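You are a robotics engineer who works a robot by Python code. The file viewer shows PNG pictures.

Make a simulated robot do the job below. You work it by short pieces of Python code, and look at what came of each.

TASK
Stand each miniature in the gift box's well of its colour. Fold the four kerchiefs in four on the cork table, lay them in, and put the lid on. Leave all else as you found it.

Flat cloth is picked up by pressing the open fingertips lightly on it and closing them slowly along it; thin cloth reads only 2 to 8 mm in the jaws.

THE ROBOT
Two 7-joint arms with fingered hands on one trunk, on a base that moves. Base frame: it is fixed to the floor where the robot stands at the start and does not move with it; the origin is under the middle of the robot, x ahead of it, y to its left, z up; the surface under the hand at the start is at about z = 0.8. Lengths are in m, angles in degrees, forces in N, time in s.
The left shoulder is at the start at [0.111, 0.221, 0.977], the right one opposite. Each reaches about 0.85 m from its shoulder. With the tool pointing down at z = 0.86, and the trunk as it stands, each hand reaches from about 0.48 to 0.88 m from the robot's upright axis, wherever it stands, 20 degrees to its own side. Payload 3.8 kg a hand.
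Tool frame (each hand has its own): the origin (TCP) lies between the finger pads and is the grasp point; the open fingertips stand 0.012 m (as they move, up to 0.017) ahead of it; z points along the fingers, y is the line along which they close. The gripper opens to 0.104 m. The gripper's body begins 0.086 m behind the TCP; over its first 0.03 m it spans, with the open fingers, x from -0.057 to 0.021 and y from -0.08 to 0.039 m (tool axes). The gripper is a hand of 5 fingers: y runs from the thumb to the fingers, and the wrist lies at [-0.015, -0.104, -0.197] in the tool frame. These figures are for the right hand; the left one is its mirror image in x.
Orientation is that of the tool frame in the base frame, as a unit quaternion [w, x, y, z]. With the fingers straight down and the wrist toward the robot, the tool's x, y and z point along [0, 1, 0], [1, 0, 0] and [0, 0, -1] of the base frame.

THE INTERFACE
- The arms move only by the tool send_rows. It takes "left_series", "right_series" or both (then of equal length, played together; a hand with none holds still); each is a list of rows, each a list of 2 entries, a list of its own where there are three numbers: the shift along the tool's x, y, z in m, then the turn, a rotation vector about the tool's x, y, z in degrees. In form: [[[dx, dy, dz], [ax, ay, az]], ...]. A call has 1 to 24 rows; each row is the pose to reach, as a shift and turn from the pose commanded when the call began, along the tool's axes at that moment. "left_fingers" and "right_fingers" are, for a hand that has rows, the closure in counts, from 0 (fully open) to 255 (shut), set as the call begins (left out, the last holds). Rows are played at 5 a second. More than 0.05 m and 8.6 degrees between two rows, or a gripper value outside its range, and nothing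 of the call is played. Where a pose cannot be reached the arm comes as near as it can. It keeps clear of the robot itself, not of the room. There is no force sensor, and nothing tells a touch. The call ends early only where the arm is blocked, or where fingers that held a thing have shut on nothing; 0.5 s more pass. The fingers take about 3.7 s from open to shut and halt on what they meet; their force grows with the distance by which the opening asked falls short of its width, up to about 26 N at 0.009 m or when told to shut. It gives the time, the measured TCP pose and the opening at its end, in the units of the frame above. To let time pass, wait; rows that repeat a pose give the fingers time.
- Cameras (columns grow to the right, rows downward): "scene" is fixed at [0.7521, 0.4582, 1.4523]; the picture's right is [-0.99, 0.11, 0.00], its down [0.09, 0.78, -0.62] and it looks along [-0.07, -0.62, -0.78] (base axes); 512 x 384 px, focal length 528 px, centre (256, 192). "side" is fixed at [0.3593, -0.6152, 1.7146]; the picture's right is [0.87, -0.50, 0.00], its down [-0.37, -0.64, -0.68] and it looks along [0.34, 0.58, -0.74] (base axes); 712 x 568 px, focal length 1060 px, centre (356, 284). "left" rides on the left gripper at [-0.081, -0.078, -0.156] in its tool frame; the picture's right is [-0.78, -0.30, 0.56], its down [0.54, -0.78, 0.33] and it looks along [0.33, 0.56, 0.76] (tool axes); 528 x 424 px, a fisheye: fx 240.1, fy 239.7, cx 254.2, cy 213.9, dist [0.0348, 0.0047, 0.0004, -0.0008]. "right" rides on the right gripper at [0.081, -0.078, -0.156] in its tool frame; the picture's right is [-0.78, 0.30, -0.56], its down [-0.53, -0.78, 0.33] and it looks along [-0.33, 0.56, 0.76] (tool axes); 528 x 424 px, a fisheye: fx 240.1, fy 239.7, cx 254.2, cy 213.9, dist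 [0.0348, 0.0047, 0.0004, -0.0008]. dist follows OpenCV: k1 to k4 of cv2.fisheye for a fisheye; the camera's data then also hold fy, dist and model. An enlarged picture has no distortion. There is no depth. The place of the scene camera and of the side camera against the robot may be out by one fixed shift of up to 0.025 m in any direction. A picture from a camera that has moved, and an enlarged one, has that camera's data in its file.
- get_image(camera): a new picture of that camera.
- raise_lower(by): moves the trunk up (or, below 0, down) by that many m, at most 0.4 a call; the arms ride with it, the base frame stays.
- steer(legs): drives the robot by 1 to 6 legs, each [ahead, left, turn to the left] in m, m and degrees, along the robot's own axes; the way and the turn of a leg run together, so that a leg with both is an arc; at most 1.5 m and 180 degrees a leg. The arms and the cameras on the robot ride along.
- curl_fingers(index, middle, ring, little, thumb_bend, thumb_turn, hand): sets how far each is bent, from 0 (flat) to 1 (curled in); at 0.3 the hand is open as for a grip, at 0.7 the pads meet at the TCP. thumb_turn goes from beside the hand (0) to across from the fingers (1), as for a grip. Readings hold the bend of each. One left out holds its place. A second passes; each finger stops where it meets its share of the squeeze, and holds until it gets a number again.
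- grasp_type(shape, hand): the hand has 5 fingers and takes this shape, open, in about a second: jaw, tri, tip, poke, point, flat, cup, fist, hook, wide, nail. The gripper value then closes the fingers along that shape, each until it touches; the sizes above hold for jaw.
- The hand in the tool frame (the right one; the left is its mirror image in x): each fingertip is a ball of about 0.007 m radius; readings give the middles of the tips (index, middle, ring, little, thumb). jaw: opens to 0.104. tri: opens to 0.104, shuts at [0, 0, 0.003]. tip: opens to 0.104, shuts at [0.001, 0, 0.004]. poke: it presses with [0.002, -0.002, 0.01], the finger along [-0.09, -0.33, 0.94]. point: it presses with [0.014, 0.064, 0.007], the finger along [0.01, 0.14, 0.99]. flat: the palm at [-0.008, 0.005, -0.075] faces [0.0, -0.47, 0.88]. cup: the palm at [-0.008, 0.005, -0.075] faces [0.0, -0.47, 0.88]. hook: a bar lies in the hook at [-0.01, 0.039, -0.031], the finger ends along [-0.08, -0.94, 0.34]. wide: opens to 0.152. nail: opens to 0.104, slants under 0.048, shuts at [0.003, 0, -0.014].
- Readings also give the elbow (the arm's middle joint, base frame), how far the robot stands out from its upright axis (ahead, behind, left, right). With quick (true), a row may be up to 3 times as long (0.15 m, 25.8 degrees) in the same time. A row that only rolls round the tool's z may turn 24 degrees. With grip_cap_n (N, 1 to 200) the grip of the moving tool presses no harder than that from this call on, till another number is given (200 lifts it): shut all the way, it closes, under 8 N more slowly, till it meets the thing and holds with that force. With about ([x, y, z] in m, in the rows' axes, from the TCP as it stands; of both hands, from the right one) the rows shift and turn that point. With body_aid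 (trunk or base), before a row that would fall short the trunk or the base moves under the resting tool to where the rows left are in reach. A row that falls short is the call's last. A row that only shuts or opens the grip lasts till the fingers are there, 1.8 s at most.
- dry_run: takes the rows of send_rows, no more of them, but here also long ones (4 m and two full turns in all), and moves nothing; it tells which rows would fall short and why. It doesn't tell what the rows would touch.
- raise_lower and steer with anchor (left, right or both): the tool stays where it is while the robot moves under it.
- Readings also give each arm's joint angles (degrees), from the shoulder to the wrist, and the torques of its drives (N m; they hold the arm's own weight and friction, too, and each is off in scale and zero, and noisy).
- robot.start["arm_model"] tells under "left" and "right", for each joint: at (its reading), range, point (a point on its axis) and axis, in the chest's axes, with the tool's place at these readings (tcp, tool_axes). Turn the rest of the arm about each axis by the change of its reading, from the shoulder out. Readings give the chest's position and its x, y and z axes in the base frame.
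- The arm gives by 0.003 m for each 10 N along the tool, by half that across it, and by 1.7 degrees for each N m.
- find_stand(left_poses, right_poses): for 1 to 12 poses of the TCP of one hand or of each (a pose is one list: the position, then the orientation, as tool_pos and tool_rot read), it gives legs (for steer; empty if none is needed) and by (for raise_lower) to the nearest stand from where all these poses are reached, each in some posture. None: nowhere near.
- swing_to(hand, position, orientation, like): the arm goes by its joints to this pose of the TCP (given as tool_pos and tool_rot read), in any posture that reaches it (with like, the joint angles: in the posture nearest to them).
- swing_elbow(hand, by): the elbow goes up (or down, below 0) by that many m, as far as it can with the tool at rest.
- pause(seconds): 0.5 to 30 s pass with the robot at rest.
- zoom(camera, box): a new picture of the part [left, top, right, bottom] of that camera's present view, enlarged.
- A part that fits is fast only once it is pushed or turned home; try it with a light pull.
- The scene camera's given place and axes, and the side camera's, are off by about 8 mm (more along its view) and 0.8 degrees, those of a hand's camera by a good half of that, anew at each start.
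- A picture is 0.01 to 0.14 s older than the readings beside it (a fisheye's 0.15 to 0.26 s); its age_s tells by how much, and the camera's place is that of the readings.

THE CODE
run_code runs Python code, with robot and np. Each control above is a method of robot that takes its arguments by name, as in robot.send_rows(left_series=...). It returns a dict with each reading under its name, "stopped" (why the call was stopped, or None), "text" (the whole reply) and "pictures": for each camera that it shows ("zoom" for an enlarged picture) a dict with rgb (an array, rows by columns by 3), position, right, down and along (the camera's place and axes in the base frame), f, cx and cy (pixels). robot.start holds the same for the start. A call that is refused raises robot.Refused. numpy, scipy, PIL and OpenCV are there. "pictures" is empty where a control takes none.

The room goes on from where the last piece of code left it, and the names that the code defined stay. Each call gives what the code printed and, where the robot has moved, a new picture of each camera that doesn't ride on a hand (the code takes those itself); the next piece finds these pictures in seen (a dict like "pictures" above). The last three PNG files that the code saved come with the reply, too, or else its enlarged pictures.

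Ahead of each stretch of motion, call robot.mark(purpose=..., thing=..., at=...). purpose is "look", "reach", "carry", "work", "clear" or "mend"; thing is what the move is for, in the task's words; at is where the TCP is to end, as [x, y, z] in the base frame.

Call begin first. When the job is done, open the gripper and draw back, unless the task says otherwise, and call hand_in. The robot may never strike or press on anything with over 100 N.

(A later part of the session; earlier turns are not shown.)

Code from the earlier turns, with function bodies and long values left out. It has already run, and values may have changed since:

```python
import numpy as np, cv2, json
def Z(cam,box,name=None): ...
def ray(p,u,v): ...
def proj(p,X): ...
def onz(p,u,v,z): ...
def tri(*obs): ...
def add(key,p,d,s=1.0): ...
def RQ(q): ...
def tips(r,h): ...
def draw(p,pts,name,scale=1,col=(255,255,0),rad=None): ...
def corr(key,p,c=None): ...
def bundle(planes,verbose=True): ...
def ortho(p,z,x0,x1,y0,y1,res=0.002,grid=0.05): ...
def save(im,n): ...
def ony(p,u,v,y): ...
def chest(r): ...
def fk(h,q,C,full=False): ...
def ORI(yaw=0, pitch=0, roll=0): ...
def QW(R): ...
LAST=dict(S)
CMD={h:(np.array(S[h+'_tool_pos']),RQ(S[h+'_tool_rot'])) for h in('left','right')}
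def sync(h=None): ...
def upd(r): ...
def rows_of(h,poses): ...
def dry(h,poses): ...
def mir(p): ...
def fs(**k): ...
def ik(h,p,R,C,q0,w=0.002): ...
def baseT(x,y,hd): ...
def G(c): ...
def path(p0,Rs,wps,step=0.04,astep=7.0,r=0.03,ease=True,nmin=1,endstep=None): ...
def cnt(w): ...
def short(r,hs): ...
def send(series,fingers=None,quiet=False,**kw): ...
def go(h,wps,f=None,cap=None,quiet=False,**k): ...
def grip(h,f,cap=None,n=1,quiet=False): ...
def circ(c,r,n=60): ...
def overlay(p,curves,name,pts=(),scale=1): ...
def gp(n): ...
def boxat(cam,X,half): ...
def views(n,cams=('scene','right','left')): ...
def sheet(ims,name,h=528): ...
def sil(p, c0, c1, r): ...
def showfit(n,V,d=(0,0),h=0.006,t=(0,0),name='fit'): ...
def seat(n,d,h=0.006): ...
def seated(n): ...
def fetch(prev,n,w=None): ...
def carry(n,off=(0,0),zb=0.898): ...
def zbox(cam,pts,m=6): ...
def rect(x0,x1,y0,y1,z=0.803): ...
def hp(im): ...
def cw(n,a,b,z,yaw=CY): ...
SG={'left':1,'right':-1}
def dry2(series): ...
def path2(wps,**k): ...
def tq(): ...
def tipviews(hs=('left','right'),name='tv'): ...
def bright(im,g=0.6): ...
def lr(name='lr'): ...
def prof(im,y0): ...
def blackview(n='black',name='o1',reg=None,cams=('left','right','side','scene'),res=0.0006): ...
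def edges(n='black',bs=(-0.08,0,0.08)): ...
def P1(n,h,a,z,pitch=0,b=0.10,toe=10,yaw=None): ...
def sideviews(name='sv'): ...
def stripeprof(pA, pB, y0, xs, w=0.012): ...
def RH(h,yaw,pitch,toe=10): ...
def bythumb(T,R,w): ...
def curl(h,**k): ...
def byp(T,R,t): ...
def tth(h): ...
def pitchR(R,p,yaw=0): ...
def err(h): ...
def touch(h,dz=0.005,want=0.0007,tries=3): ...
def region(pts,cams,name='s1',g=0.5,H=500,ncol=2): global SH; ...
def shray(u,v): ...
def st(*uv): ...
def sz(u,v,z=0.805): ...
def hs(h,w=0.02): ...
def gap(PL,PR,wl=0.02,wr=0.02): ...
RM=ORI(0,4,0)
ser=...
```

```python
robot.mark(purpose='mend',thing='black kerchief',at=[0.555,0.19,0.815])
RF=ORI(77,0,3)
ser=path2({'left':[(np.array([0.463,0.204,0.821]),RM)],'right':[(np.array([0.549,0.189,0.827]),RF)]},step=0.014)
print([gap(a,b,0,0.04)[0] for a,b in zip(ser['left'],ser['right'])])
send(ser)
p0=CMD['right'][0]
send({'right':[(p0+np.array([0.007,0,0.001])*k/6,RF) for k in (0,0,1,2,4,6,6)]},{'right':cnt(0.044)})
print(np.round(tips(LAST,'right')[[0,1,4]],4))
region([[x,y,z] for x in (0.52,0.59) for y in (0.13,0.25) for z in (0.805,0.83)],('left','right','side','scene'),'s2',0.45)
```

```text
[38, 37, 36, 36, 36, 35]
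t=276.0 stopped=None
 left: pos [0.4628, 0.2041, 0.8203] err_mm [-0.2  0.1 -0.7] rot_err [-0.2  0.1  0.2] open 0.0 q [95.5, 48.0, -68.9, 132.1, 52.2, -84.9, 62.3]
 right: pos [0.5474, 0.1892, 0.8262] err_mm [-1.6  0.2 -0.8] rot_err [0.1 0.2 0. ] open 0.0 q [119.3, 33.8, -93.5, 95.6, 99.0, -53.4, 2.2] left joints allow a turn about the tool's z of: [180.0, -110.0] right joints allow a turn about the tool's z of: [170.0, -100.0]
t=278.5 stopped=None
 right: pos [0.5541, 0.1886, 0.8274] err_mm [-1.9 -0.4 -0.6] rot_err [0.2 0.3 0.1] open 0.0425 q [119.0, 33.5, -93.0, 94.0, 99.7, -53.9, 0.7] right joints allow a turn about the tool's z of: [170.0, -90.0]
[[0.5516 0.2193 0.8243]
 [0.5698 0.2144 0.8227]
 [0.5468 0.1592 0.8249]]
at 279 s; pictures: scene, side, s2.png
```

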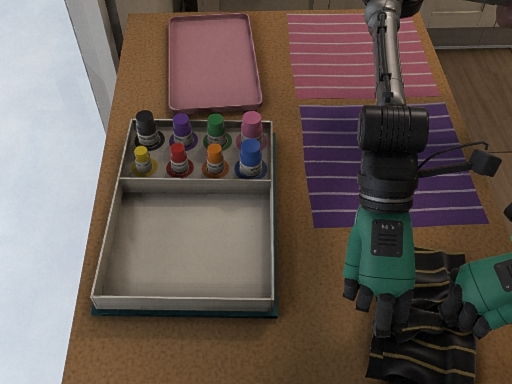

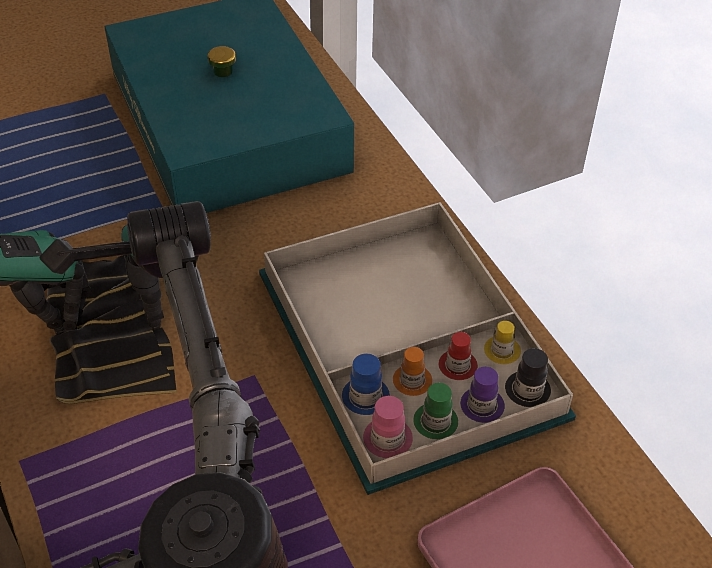

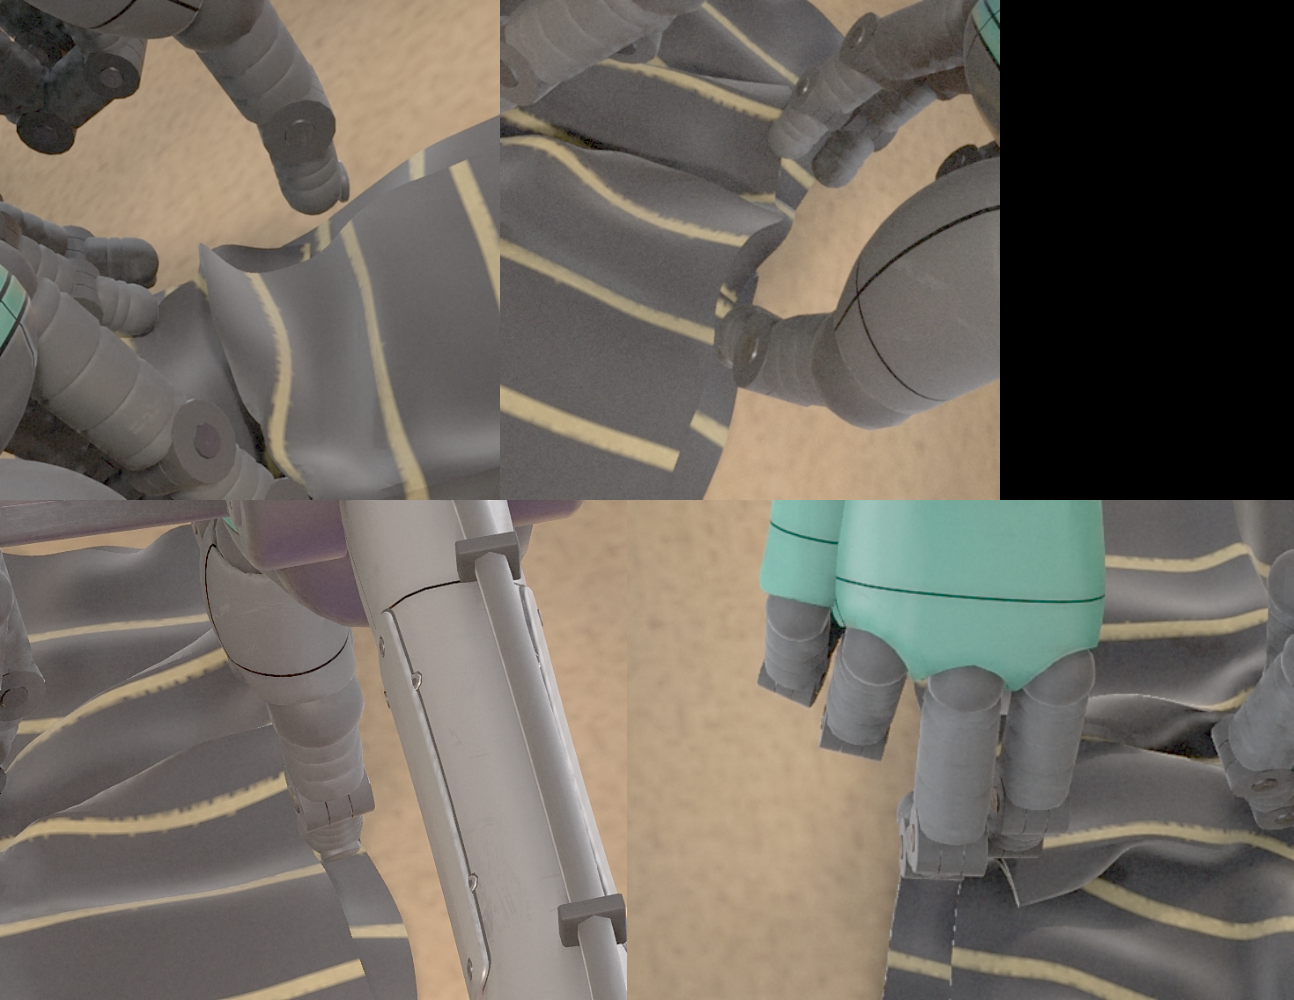

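```python
print('low s6',st((421,152),(726,441),(410,932)),'top s6?',st((458,163),(677,461),(361,967)))
print('low s5',st((327,221),(737,296)),'top',st((348,222),(714,336),(325,868)))
print('top s5',st((252,273),(743,240),(285,780)))
print('tip',st((202,243),(783,216)))
for n,uv in [('s3',(813,185)),('s4',(793,216)),('a',(785,235)),('b',(757,275)),('s5',(737,297)),('c',(738,390)),('s6',(726,441))]: print(n,sz(*uv,0.805),sz(*uv,0.815))
print('scene low',sz(889,962),sz(897,880))
```

```text
low s6 (array([0.5555, 0.1342, 0.8048]), [np.float64(2.2), np.float64(2.5), np.float64(0.4)]) top s6? (array([0.541 , 0.1281, 0.8076]), [np.float64(2.0), np.float64(2.4), np.float64(1.0)])
low s5 (array([0.5449, 0.1652, 0.8177]), [np.float64(6.0), np.float64(6.0)]) top (array([0.5442, 0.1581, 0.8112]), [np.float64(2.4), np.float64(3.0), np.float64(0.8)])
top s5 (array([0.5456, 0.1848, 0.8165]), [np.float64(1.8), np.float64(2.5), np.float64(0.9)])
tip (array([0.5482, 0.1886, 0.8334]), [np.float64(2.4), np.float64(2.4)])
s3 [0.5732 0.2167 0.805 ] [0.5674 0.2119 0.815 ]
s4 [0.5671 0.2039 0.805 ] [0.5616 0.1997 0.815 ]
a [0.565  0.1969 0.805 ] [0.5597 0.1932 0.815 ]
b [0.5573 0.1822 0.805 ] [0.5523 0.1792 0.815 ]
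s5 [0.5518 0.1743 0.805 ] [0.5472 0.1718 0.815 ]
c [0.5565 0.1496 0.805 ] [0.5516 0.1485 0.815 ]
s6 [0.5552 0.1367 0.805 ] [0.5504 0.1362 0.815 ]
scene low [0.5817 0.2416 0.805 ] [0.5744 0.2206 0.805 ]
at 279 s; pictures: none, as the robot has not moved
```

```python
RF=ORI(77,1.2,3)
p0=np.array([0.553,0.1895,0.8195])
send({'right':[(np.array([0.5535,0.1895,0.824]),RF),(p0,RF)]},quiet=True)
zF=touch('right',0.0045,0.0006)
p0=CMD['right'][0]
send({'right':[(p0,RF)]*4},{'right':cnt(0.02)},grip_cap_n=9)
print(np.round(tips(LAST,'right')[[0,1,4]],4))
region([[x,y,z] for x in (0.52,0.59) for y in (0.15,0.23) for z in (0.805,0.83)],('left','right','side','scene'),'s2',0.45)
```

```text
right z cmd 0.815 meas 0.8155 press mm 1.5 tips z [0.8128 0.8113 0.8125] tq [14.41, 0.18, 8.52]
t=281.7 stopped=None
 right: pos [0.5519, 0.1894, 0.8146] err_mm [-1.1 -0.1 -0.4] rot_err [-0.2 -0.1  0.1] open 0.0148 q [118.8, 34.2, -94.9, 95.8, 98.4, -50.8, 1.5] right joints allow a turn about the tool's z of: [170.0, -100.0]
[[0.5466 0.2035 0.8112]
 [0.5634 0.2002 0.8111]
 [0.5479 0.1783 0.8126]]
at 282 s; pictures: scene, side, s2.png
```

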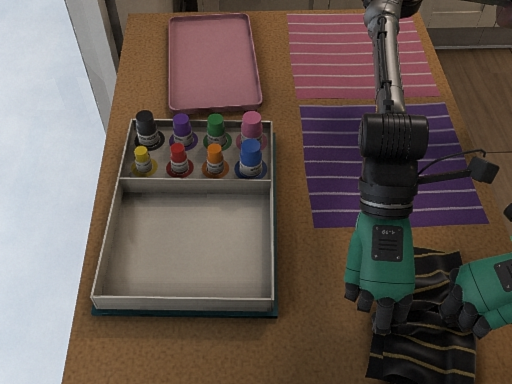

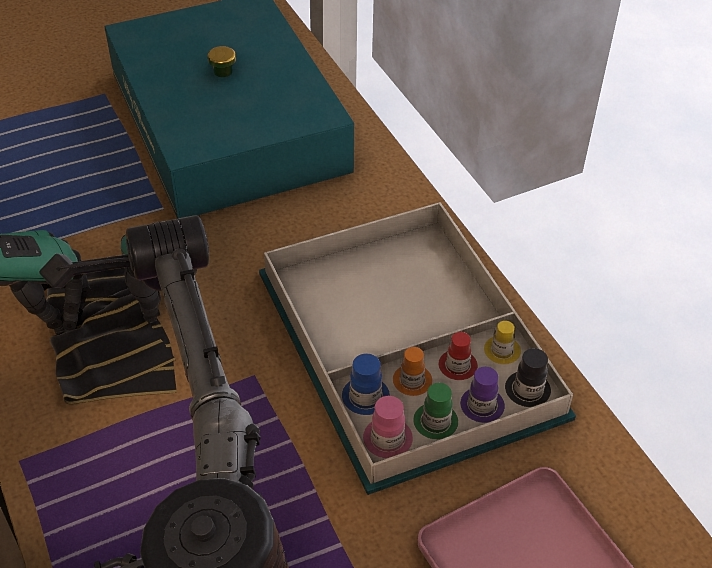

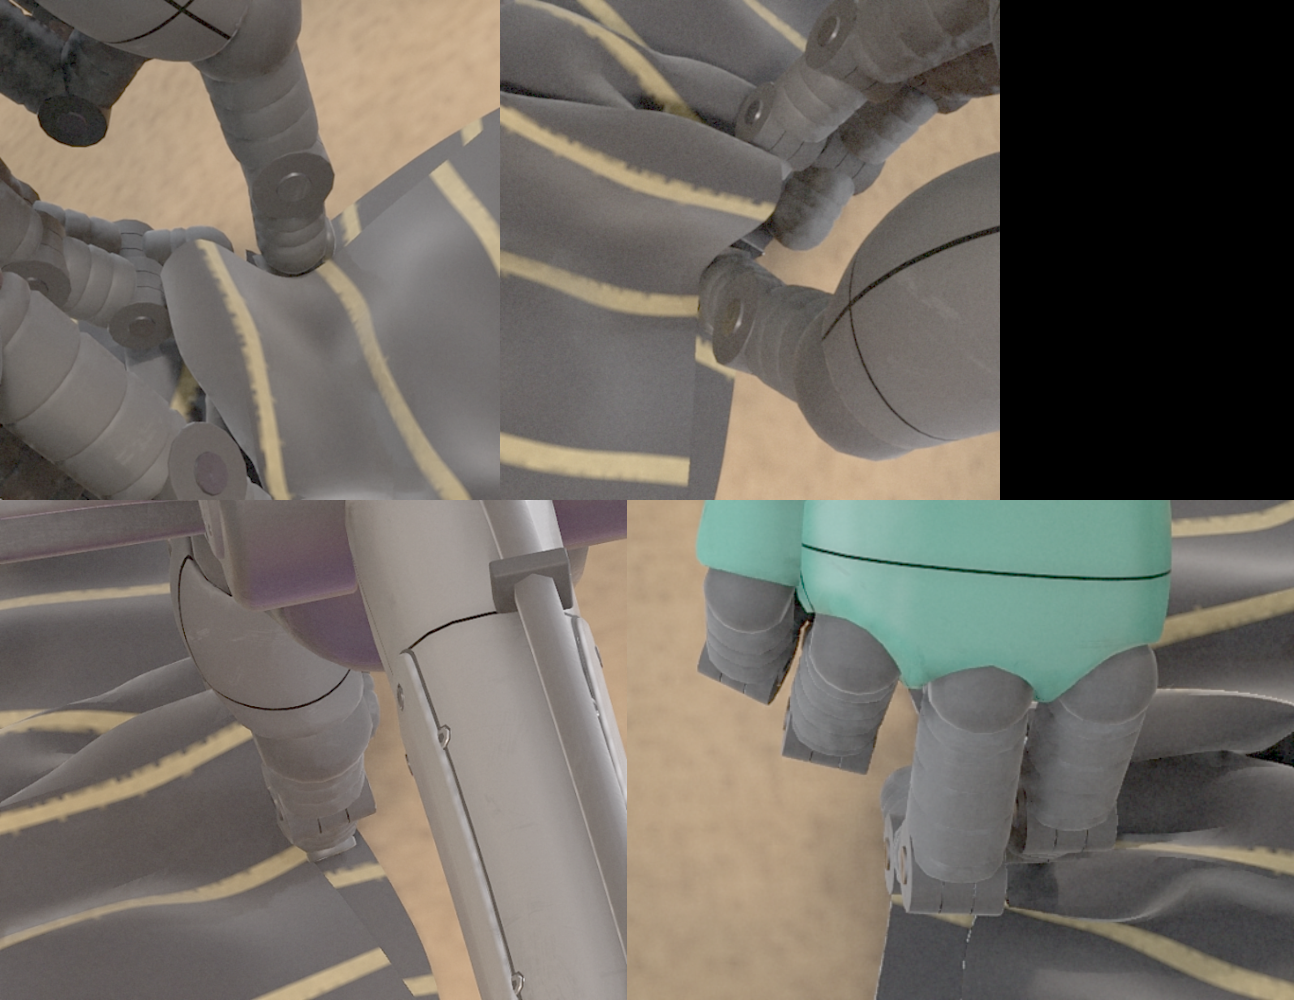

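```python
region([[x,y,z] for x in (0.545,0.575) for y in (0.165,0.215) for z in (0.805,0.82)],('left','right','side','scene'),'s2',0.4)
blackview('black','o1',reg=(0.40,0.64,0.06,0.34),res=0.0005)
```

```text
at 282 s; pictures: s2.png, o1.png
```

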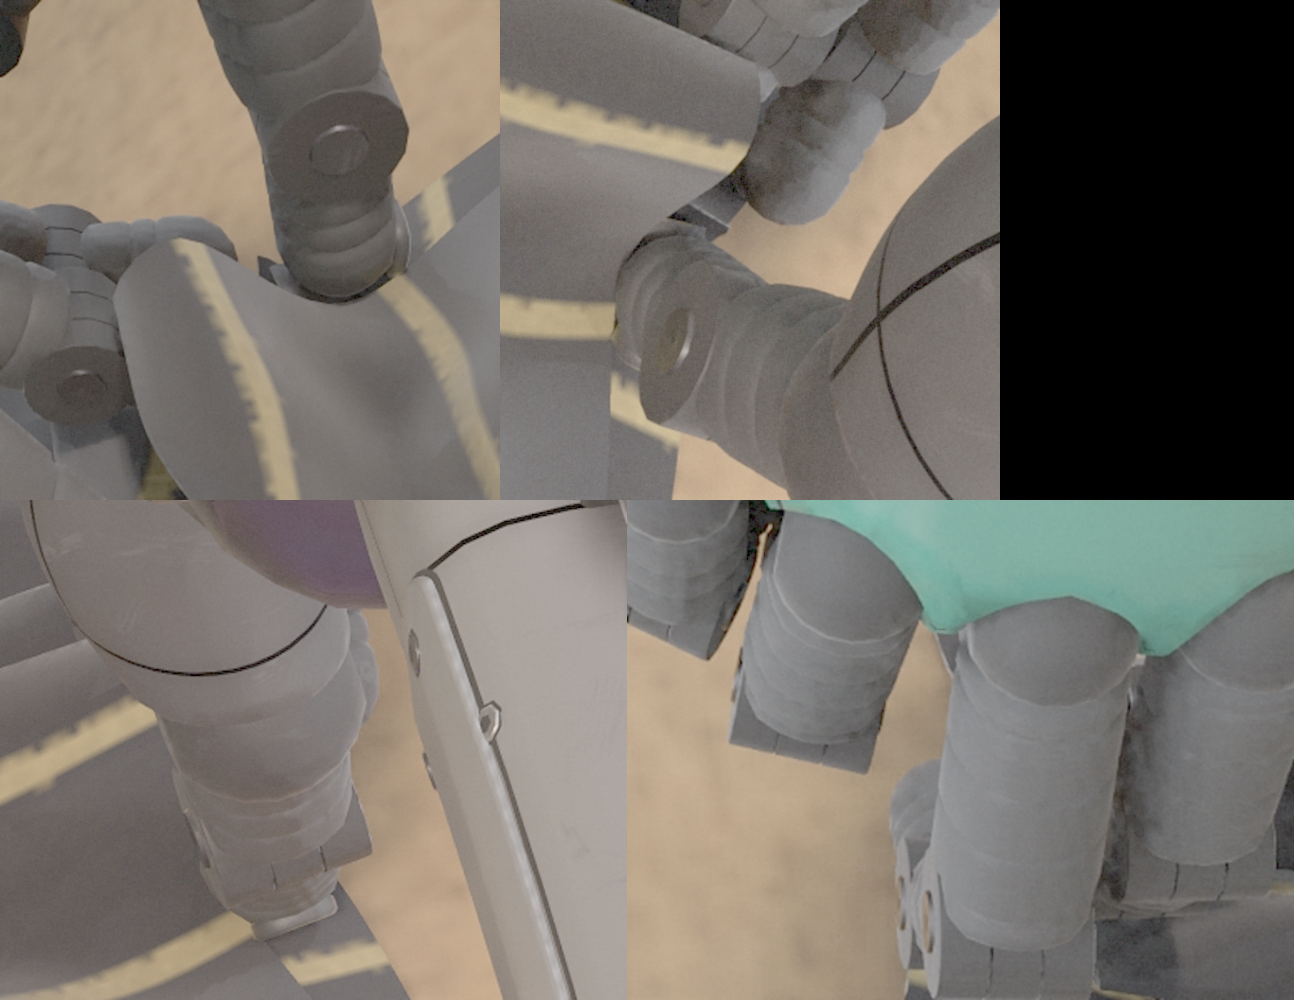

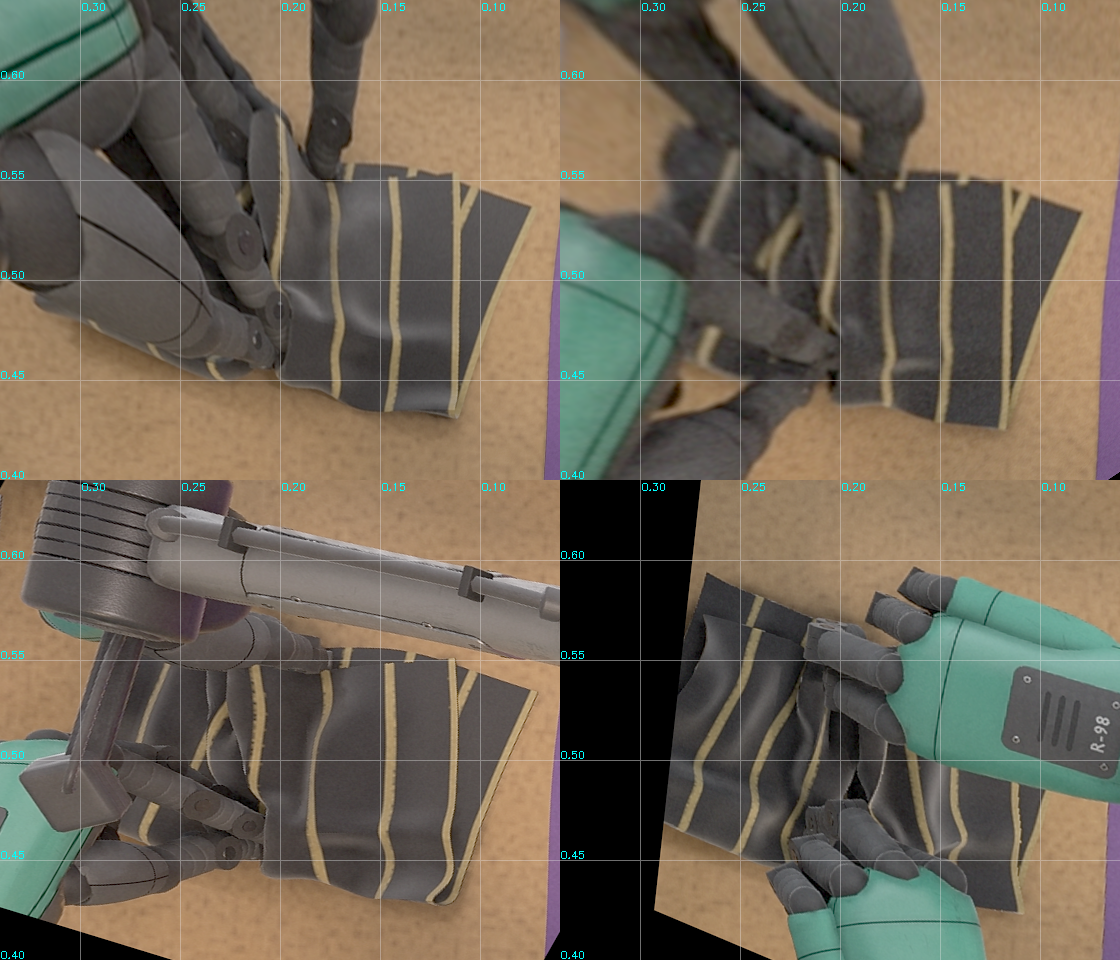

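```python
for a in [(259,255),(277,265)]:
    for b in [(727,232),(745,203),(707,240),(690,207)]: print(a,b,st(a,b))
print('thumb',st((332,245),(668,280)),'top ridge',st((178,240),(747,155)))
print(np.round(tips(LAST,'right')[[0,1,4]],4))
print('mid tip',sz(795,170,0.8111))
```

```text
(259, 255) (727, 232) (array([0.5496, 0.1858, 0.8215]), [np.float64(1.7), np.float64(1.7)])
(259, 255) (745, 203) (array([0.5509, 0.1879, 0.8213]), [np.float64(3.6), np.float64(3.6)])
(259, 255) (707, 240) (array([0.5456, 0.1837, 0.8246]), [np.float64(0.9), np.float64(0.9)])
(259, 255) (690, 207) (array([0.5394, 0.1829, 0.8305]), [np.float64(2.3), np.float64(2.3)])
(277, 265) (727, 232) (array([0.5521, 0.1869, 0.8166]), [np.float64(2.5), np.float64(2.5)])
(277, 265) (745, 203) (array([0.5532, 0.1888, 0.8169]), [np.float64(4.5), np.float64(4.5)])
(277, 265) (707, 240) (array([0.5481, 0.1848, 0.8197]), [np.float64(1.7), np.float64(1.7)])
(277, 265) (690, 207) (array([0.5414, 0.1837, 0.8263]), [np.float64(3.1), np.float64(3.1)])
thumb (array([0.5422, 0.1771, 0.8223]), [np.float64(2.5), np.float64(2.5)]) top ridge (array([0.5417, 0.1881, 0.8376]), [np.float64(1.7), np.float64(1.7)])
[[0.5466 0.2035 0.8112]
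 [0.5634 0.2002 0.8111]
 [0.5479 0.1783 0.8126]]
mid tip [0.5649 0.2027 0.8111]
at 282 s; pictures: none, as the robot has not moved
```

```python
p0,R_=CMD['right'];dy=R_.apply([0,-1,0]);dy[2]=0;dy/=np.linalg.norm(dy)
rows=[(p0+(dy*0.006+[-0.0015,0,0])*k/3,R_) for k in range(1,4)]
send({'right':rows+[rows[-1]]*2},{'right':255},grip_cap_n=10)
print(np.round(tips(LAST,'right')[[0,1,4]],4))
robot.mark(purpose='work',thing='black kerchief',at=[0.55,0.19,0.94])
ser=path2({'left':[(np.array([0.461,0.205,0.852]),RM)],'right':[(np.array([0.551,0.186,0.846]),ORI(77,0,4))]},step=0.012)
send(ser,{'left':255,'right':255},grip_cap_n=16)
region([[x,y,z] for x in (0.53,0.59) for y in (0.12,0.25) for z in (0.805,0.855)],('left','right','side','scene'),'s2',0.45)
```

```text
t=283.3 stopped=None
 right: pos [0.5492, 0.1831, 0.8145] err_mm [-1.  -0.6 -0.5] rot_err [-0.2 -0.1 -0. ] open 0.0082 q [118.9, 35.6, -94.9, 97.4, 98.2, -50.8, 1.9] right joints allow a turn about the tool's z of: [180.0, -100.0]
[[0.5427 0.195  0.8126]
 [0.5594 0.1889 0.8131]
 [0.5474 0.1803 0.8142]]
t=284.6 stopped=None
 left: pos [0.4612, 0.2048, 0.8511] err_mm [ 0.2 -0.2 -0.9] rot_err [-0.3  0.2  0.2] open 0.0 q [98.4, 47.1, -65.5, 131.5, 57.1, -88.1, 61.3]
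 right: pos [0.5496, 0.1859, 0.8448] err_mm [-1.4 -0.1 -1.2] rot_err [ 0.2 -0.1  0.1] open 0.0051 q [120.6, 34.2, -92.1, 94.8, 101.5, -55.4, 1.0] left joints allow a turn about the tool's z of: [200.0, -110.0] right joints allow a turn about the tool's z of: [170.0, -90.0]
at 285 s; pictures: scene, side, s2.png
```

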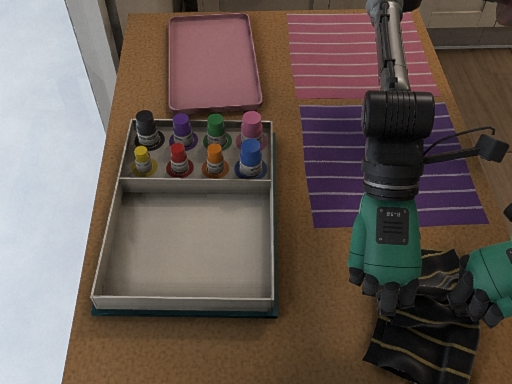

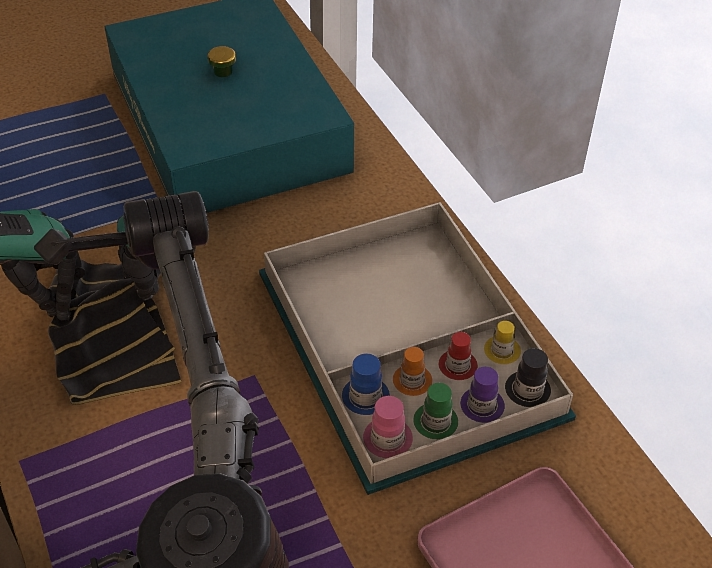

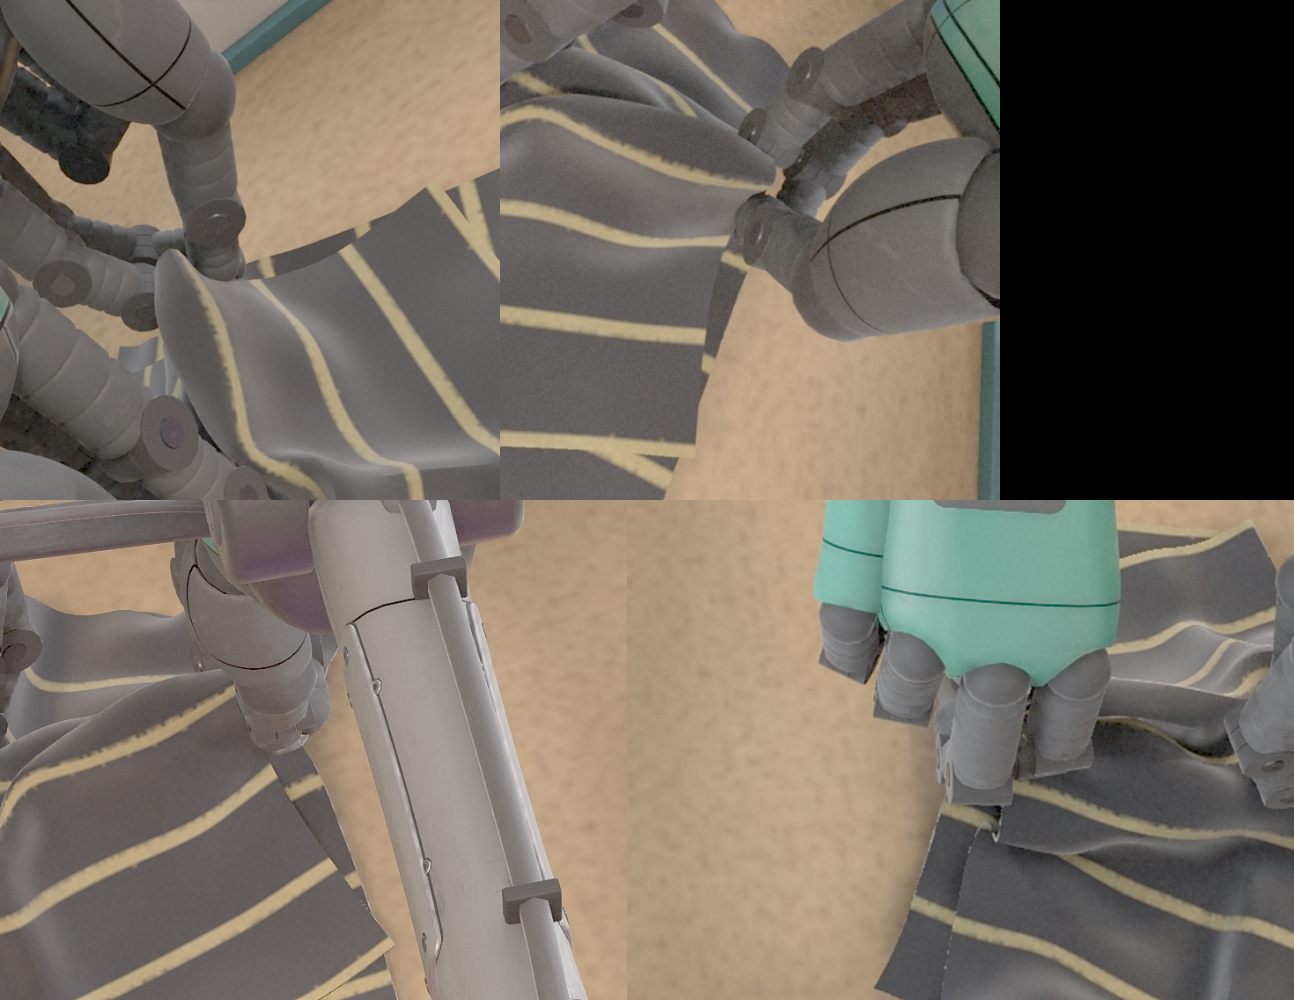

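```python
print('low s5',st((265,259),(745,266),(320,782)))
print('low s6',st((369,222),(711,366),(358,879)))
print('top s6',st((254,280),(731,241),(271,769)))
```

```text
low s5 (array([0.5563, 0.1735, 0.829 ]), [np.float64(1.9), np.float64(2.7), np.float64(1.1)])
low s6 (array([0.5541, 0.1436, 0.818 ]), [np.float64(3.0), np.float64(3.4), np.float64(0.5)])
top s6 (array([0.545 , 0.1774, 0.8369]), [np.float64(1.8), np.float64(2.4), np.float64(0.8)])
at 285 s; pictures: none, as the robot has not moved
```

```python
u=np.array([np.cos(np.radians(79)),np.sin(np.radians(79)),0]);v=np.array([u[1],-u[0],0]);ez=np.array([0,0,1.])
C0=np.array([0.506,0.196,0])
def pair(C,z,psi=79,d=0.094,dz=0.006,tR=0,tL=0,yl=-78,yr=-2,pl=4,rr=4):
    u=np.array([np.cos(np.radians(psi)),np.sin(np.radians(psi)),0]);v=np.array([u[1],-u[0],0]);C=np.r_[C[:2],z]
    return {'left':(C-v*d/2+[0,0,dz],pitchR(ORI(psi+yl,pl,0),tL,psi)),'right':(C+v*d/2,pitchR(ORI(psi+yr,0,rr),tR,psi))}
def seq(ps): return {h:[p[h] for p in ps] for h in SG}
def gaps(ser,wl=0,wr=0): return [gap(a,b,wl,wr)[0] for a,b in zip(ser['left'],ser['right'])]
ser=path2(seq([pair(C0+u*0.012,0.90),pair(C0+u*0.055,0.942)]),step=0.022,r=0.03)
print(gaps(ser),[l for l in dry2(ser).split('\n') if 'fingertips' not in l])
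robot.mark(purpose='work',thing='black kerchief',at=ser['right'][-1][0].round(3).tolist())
send(ser)
region([[x,y,z] for x in (0.45,0.59) for y in (0.19,0.31) for z in (0.805,0.95)],('left','right','side','scene'),'s2',0.45)
```

```text
[36, 37, 38, 38, 38, 38, 38] ['every row is in reach']
t=286.4 stopped=None
 left: pos [0.4706, 0.2598, 0.9471] err_mm [ 0.2  0.8 -0.9] rot_err [-0.3  0.2  0. ] open 0.0 q [107.3, 50.3, -56.7, 122.6, 71.5, -92.3, 50.4]
 right: pos [0.5611, 0.2414, 0.9418] err_mm [-1.5  0.4 -0.2] rot_err [0.2 0.  0.1] open 0.0051 q [127.3, 20.0, -86.8, 75.5, 108.3, -65.2, -2.0] left joints allow a turn about the tool's z of: [190.0, -110.0] right joints allow a turn about the tool's z of: [130.0, -50.0]
at 287 s; pictures: scene, side, s2.png
```

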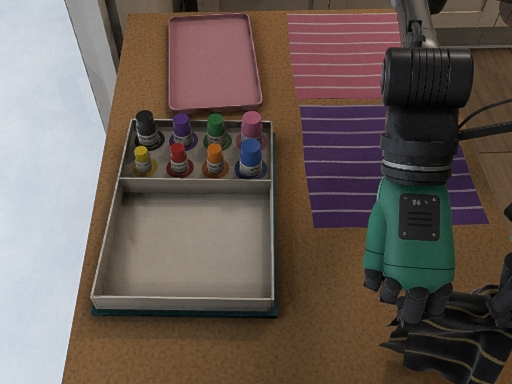

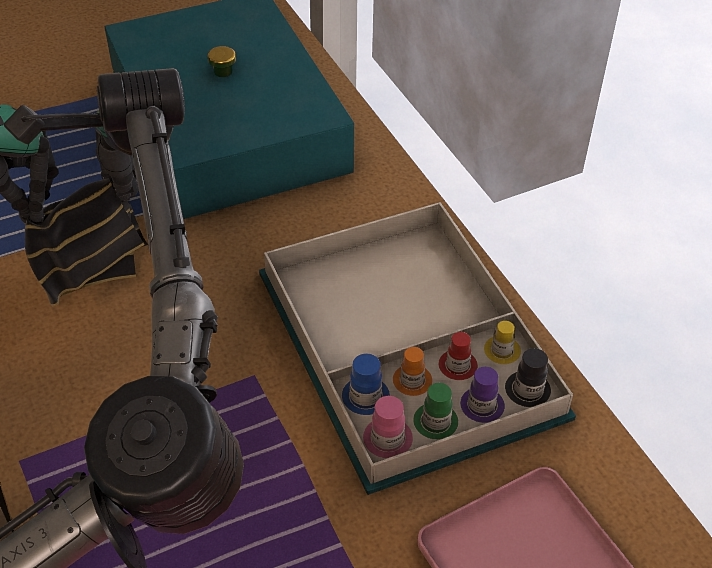

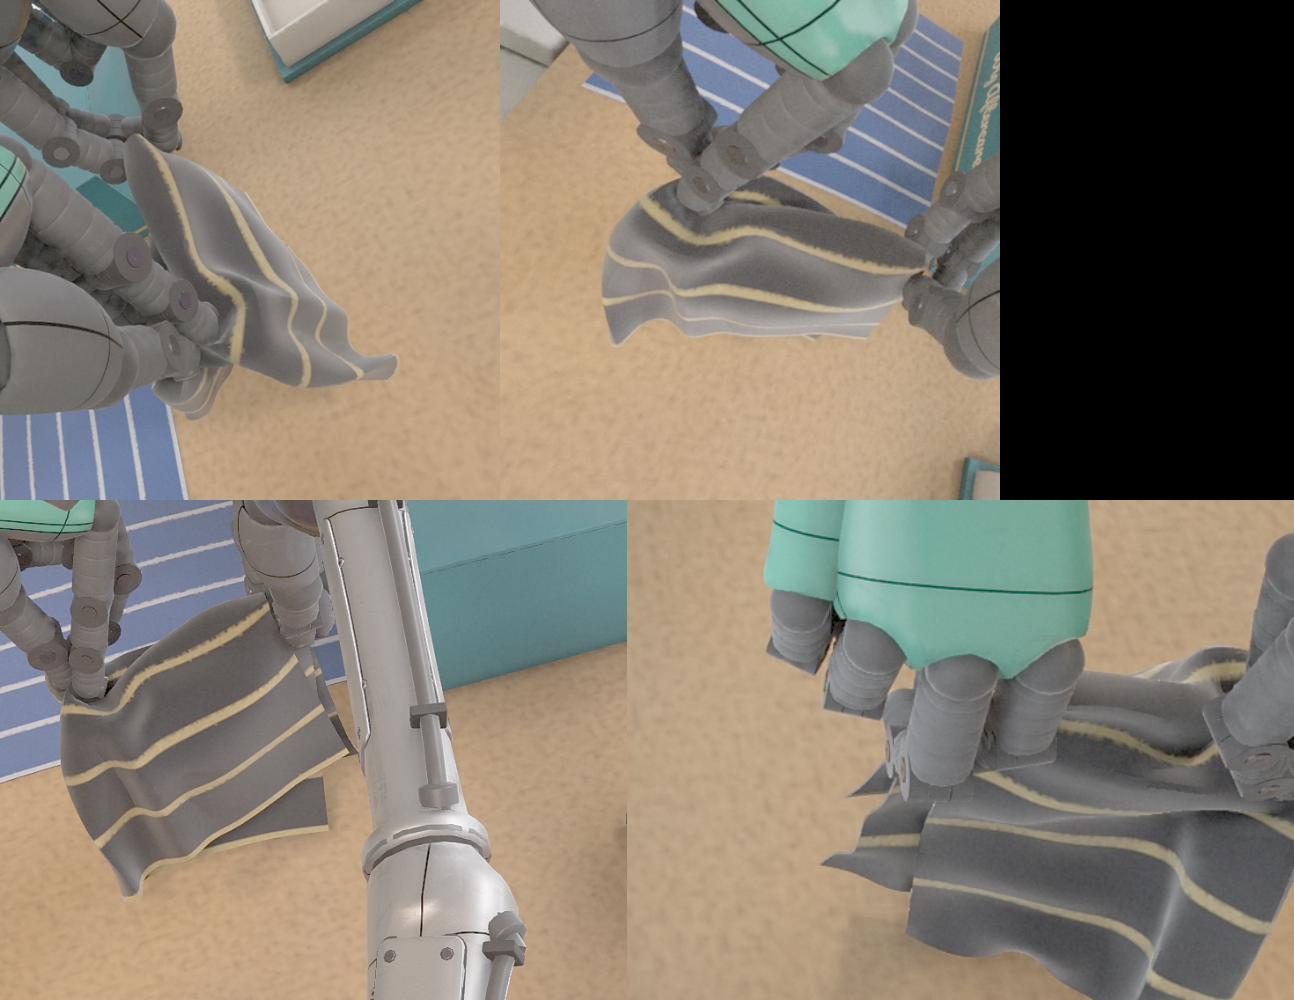

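```python
print('R crease end',st((396,366),(618,343),(130,893)))
print('R low corner',st((812,339),(327,829)),st((327,829),(847,797)))
print('R top corner',st((868,338),(354,755)))
region([[x,y,z] for x in (0.43,0.61) for y in (0.17,0.34) for z in (0.805,0.95)],('left','right','side','scene'),'s2',0.45)
```

```text
R crease end (array([0.4582, 0.2099, 0.8533]), [np.float64(1.6), np.float64(1.5), np.float64(0.6)])
R low corner (array([0.5562, 0.2397, 0.8155]), [np.float64(0.8), np.float64(0.8)]) (array([0.5572, 0.2211, 0.8329]), [np.float64(4.7), np.float64(4.7)])
R top corner (array([0.5761, 0.2386, 0.857 ]), [np.float64(0.2), np.float64(0.2)])
at 287 s; pictures: s2.png
```

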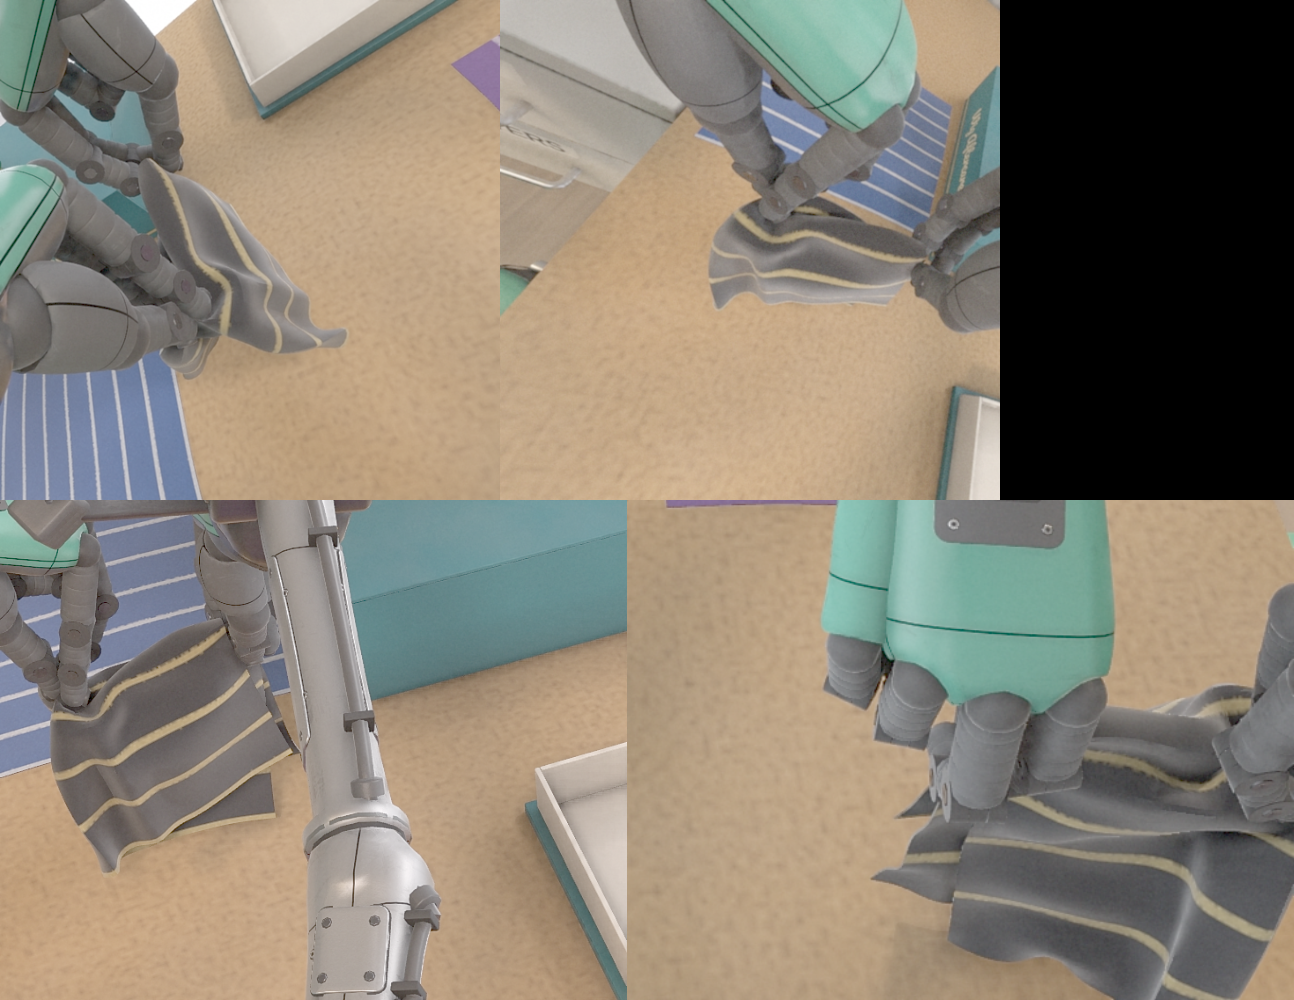

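```python
ser=path2(seq([pair(C0+u*0.028,0.908,tR=14,tL=16),pair(C0-u*0.02,0.885,tR=18,tL=21),pair(C0-u*0.062,0.85,tR=18,tL=21,dz=0.004),pair(C0-u*0.09,0.825,tR=12,tL=16,dz=0.002)]),step=0.018,astep=5,r=0.03)
print(gaps(ser),[l for l in dry2(ser).split('\n') if 'fingertips' not in l])
robot.mark(purpose='work',thing='black kerchief',at=ser['right'][-1][0].round(3).tolist())
if min(gaps(ser))>12: send(ser)
region([[x,y,z] for x in (0.42,0.59) for y in (0.07,0.27) for z in (0.805,0.85)],('left','right','side','scene'),'s2',0.45)
```

```text
[38, 37, 37, 37, 37, 37, 38, 38, 38, 38, 39, 39, 39] ['every row is in reach']
t=290.4 stopped=None
 left: pos [0.4422, 0.1166, 0.8265] err_mm [-0.5 -0.  -0.5] rot_err [-0.3 -0.   0.1] open 0.0 q [115.8, 22.4, -88.2, 129.3, 50.7, -101.9, 80.1]
 right: pos [0.5333, 0.0985, 0.8243] err_mm [-1.7 -0.2 -0.7] rot_err [-0.2 -0.  -0. ] open 0.0043 q [112.3, 59.2, -88.8, 115.3, 100.8, -43.6, -6.5] left joints allow a turn about the tool's z of: [180.0, -100.0] right joints allow a turn about the tool's z of: [200.0, -170.0]
at 290 s; pictures: scene, side, s2.png
```

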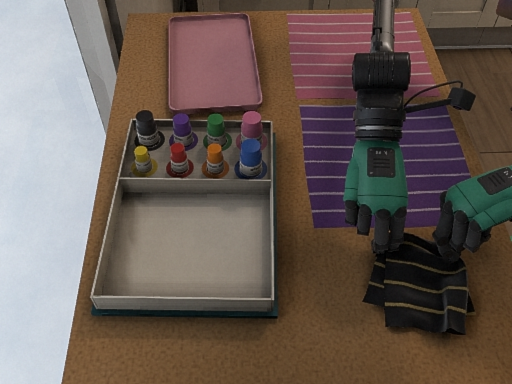

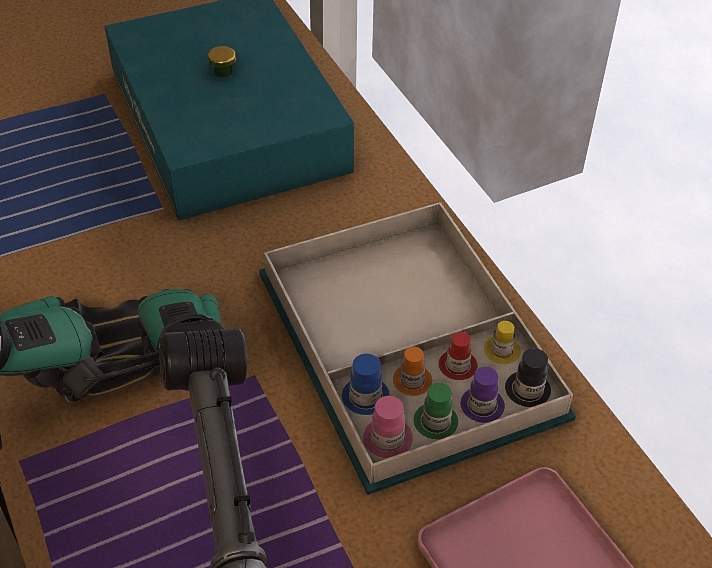

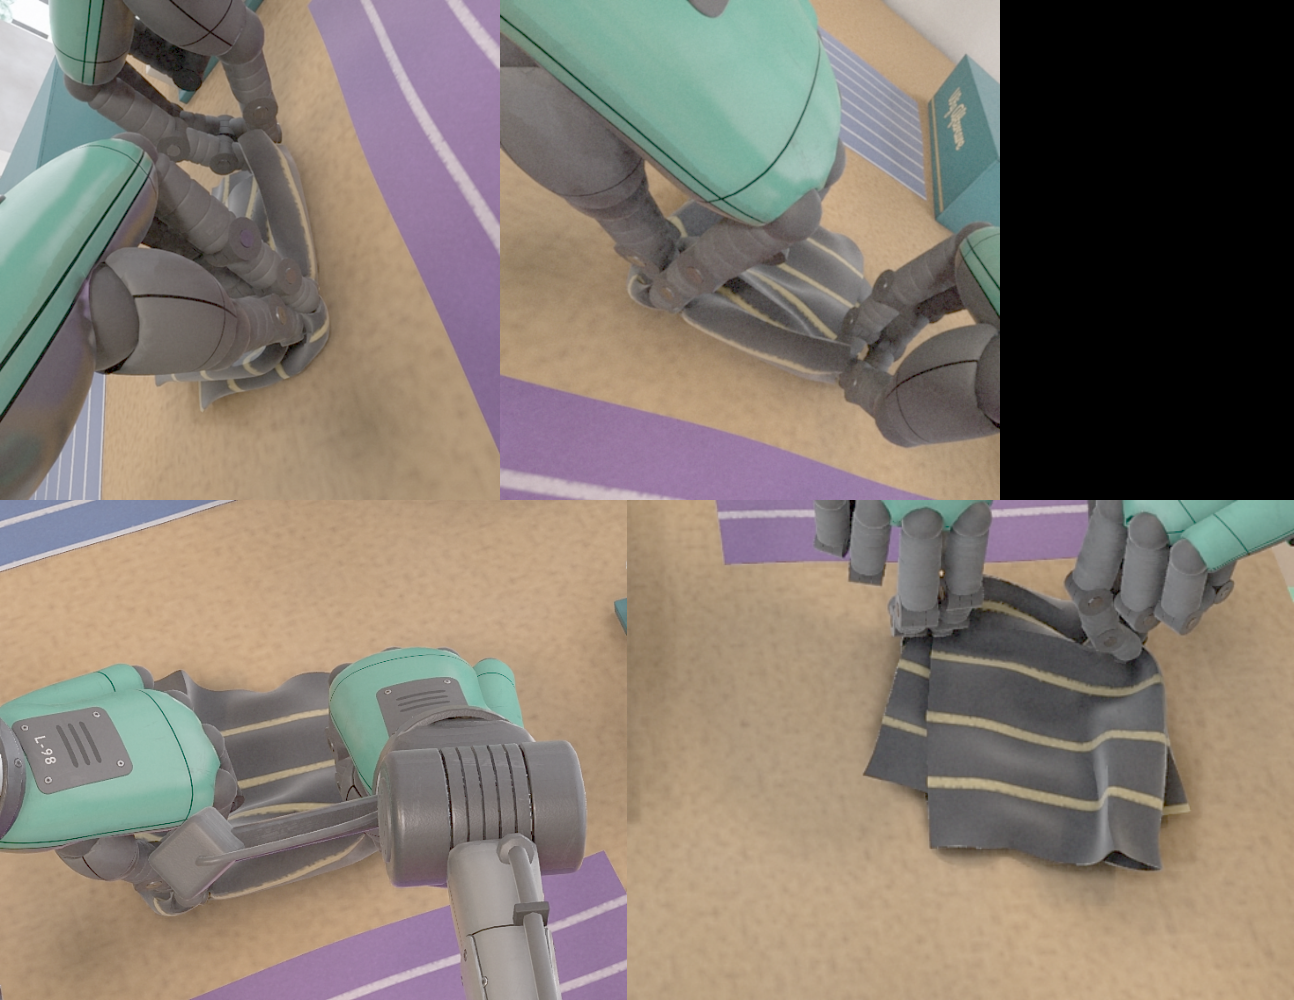

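```python
robot.mark(purpose='clear',thing='black kerchief',at=[0.54,0.09,0.89])
P0={h:CMD[h] for h in SG}
E=pair(C0-u*0.092,0.885,tR=4,tL=4,d=0.115,dz=0.0)
s1={h:[(P0[h][0]+[0,0,0.0007*k],P0[h][1]) for k in range(1,6)] for h in SG}
s2={h:path(*s1[h][-1],[(s1[h][-1][0]+[0,0,0.03],P0[h][1]),E[h]],step=0.02,r=0.015,nmin=5) for h in SG}
ser={h:s1[h]+s2[h] for h in SG}
print(gaps(ser,0.034,0.034))
send(ser,{'left':cnt(0.034),'right':cnt(0.034)})
region([[x,y,z] for x in (0.42,0.58) for y in (0.07,0.25) for z in (0.805,0.84)],('left','right','side','scene'),'s2',0.45)
```

```text
[34, 34, 34, 34, 34, 33, 34, 40, 47, 51]
t=293.7 stopped=None
 left: pos [0.4318, 0.1167, 0.8844] err_mm [-0.2  0.  -0.6] rot_err [-0.2 -0.1 -0.1] open 0.0347 q [114.9, 29.4, -74.7, 130.9, 61.6, -98.7, 78.3]
 right: pos [0.5439, 0.0946, 0.8844] err_mm [-1.  -0.1 -0.6] rot_err [ 0.  0. -0.] open 0.0351 q [120.8, 52.9, -86.4, 107.5, 106.5, -58.6, -4.5] left joints allow a turn about the tool's z of: [210.0, -120.0] right joints allow a turn about the tool's z of: [200.0, -150.0]
at 294 s; pictures: scene, side, s2.png
```

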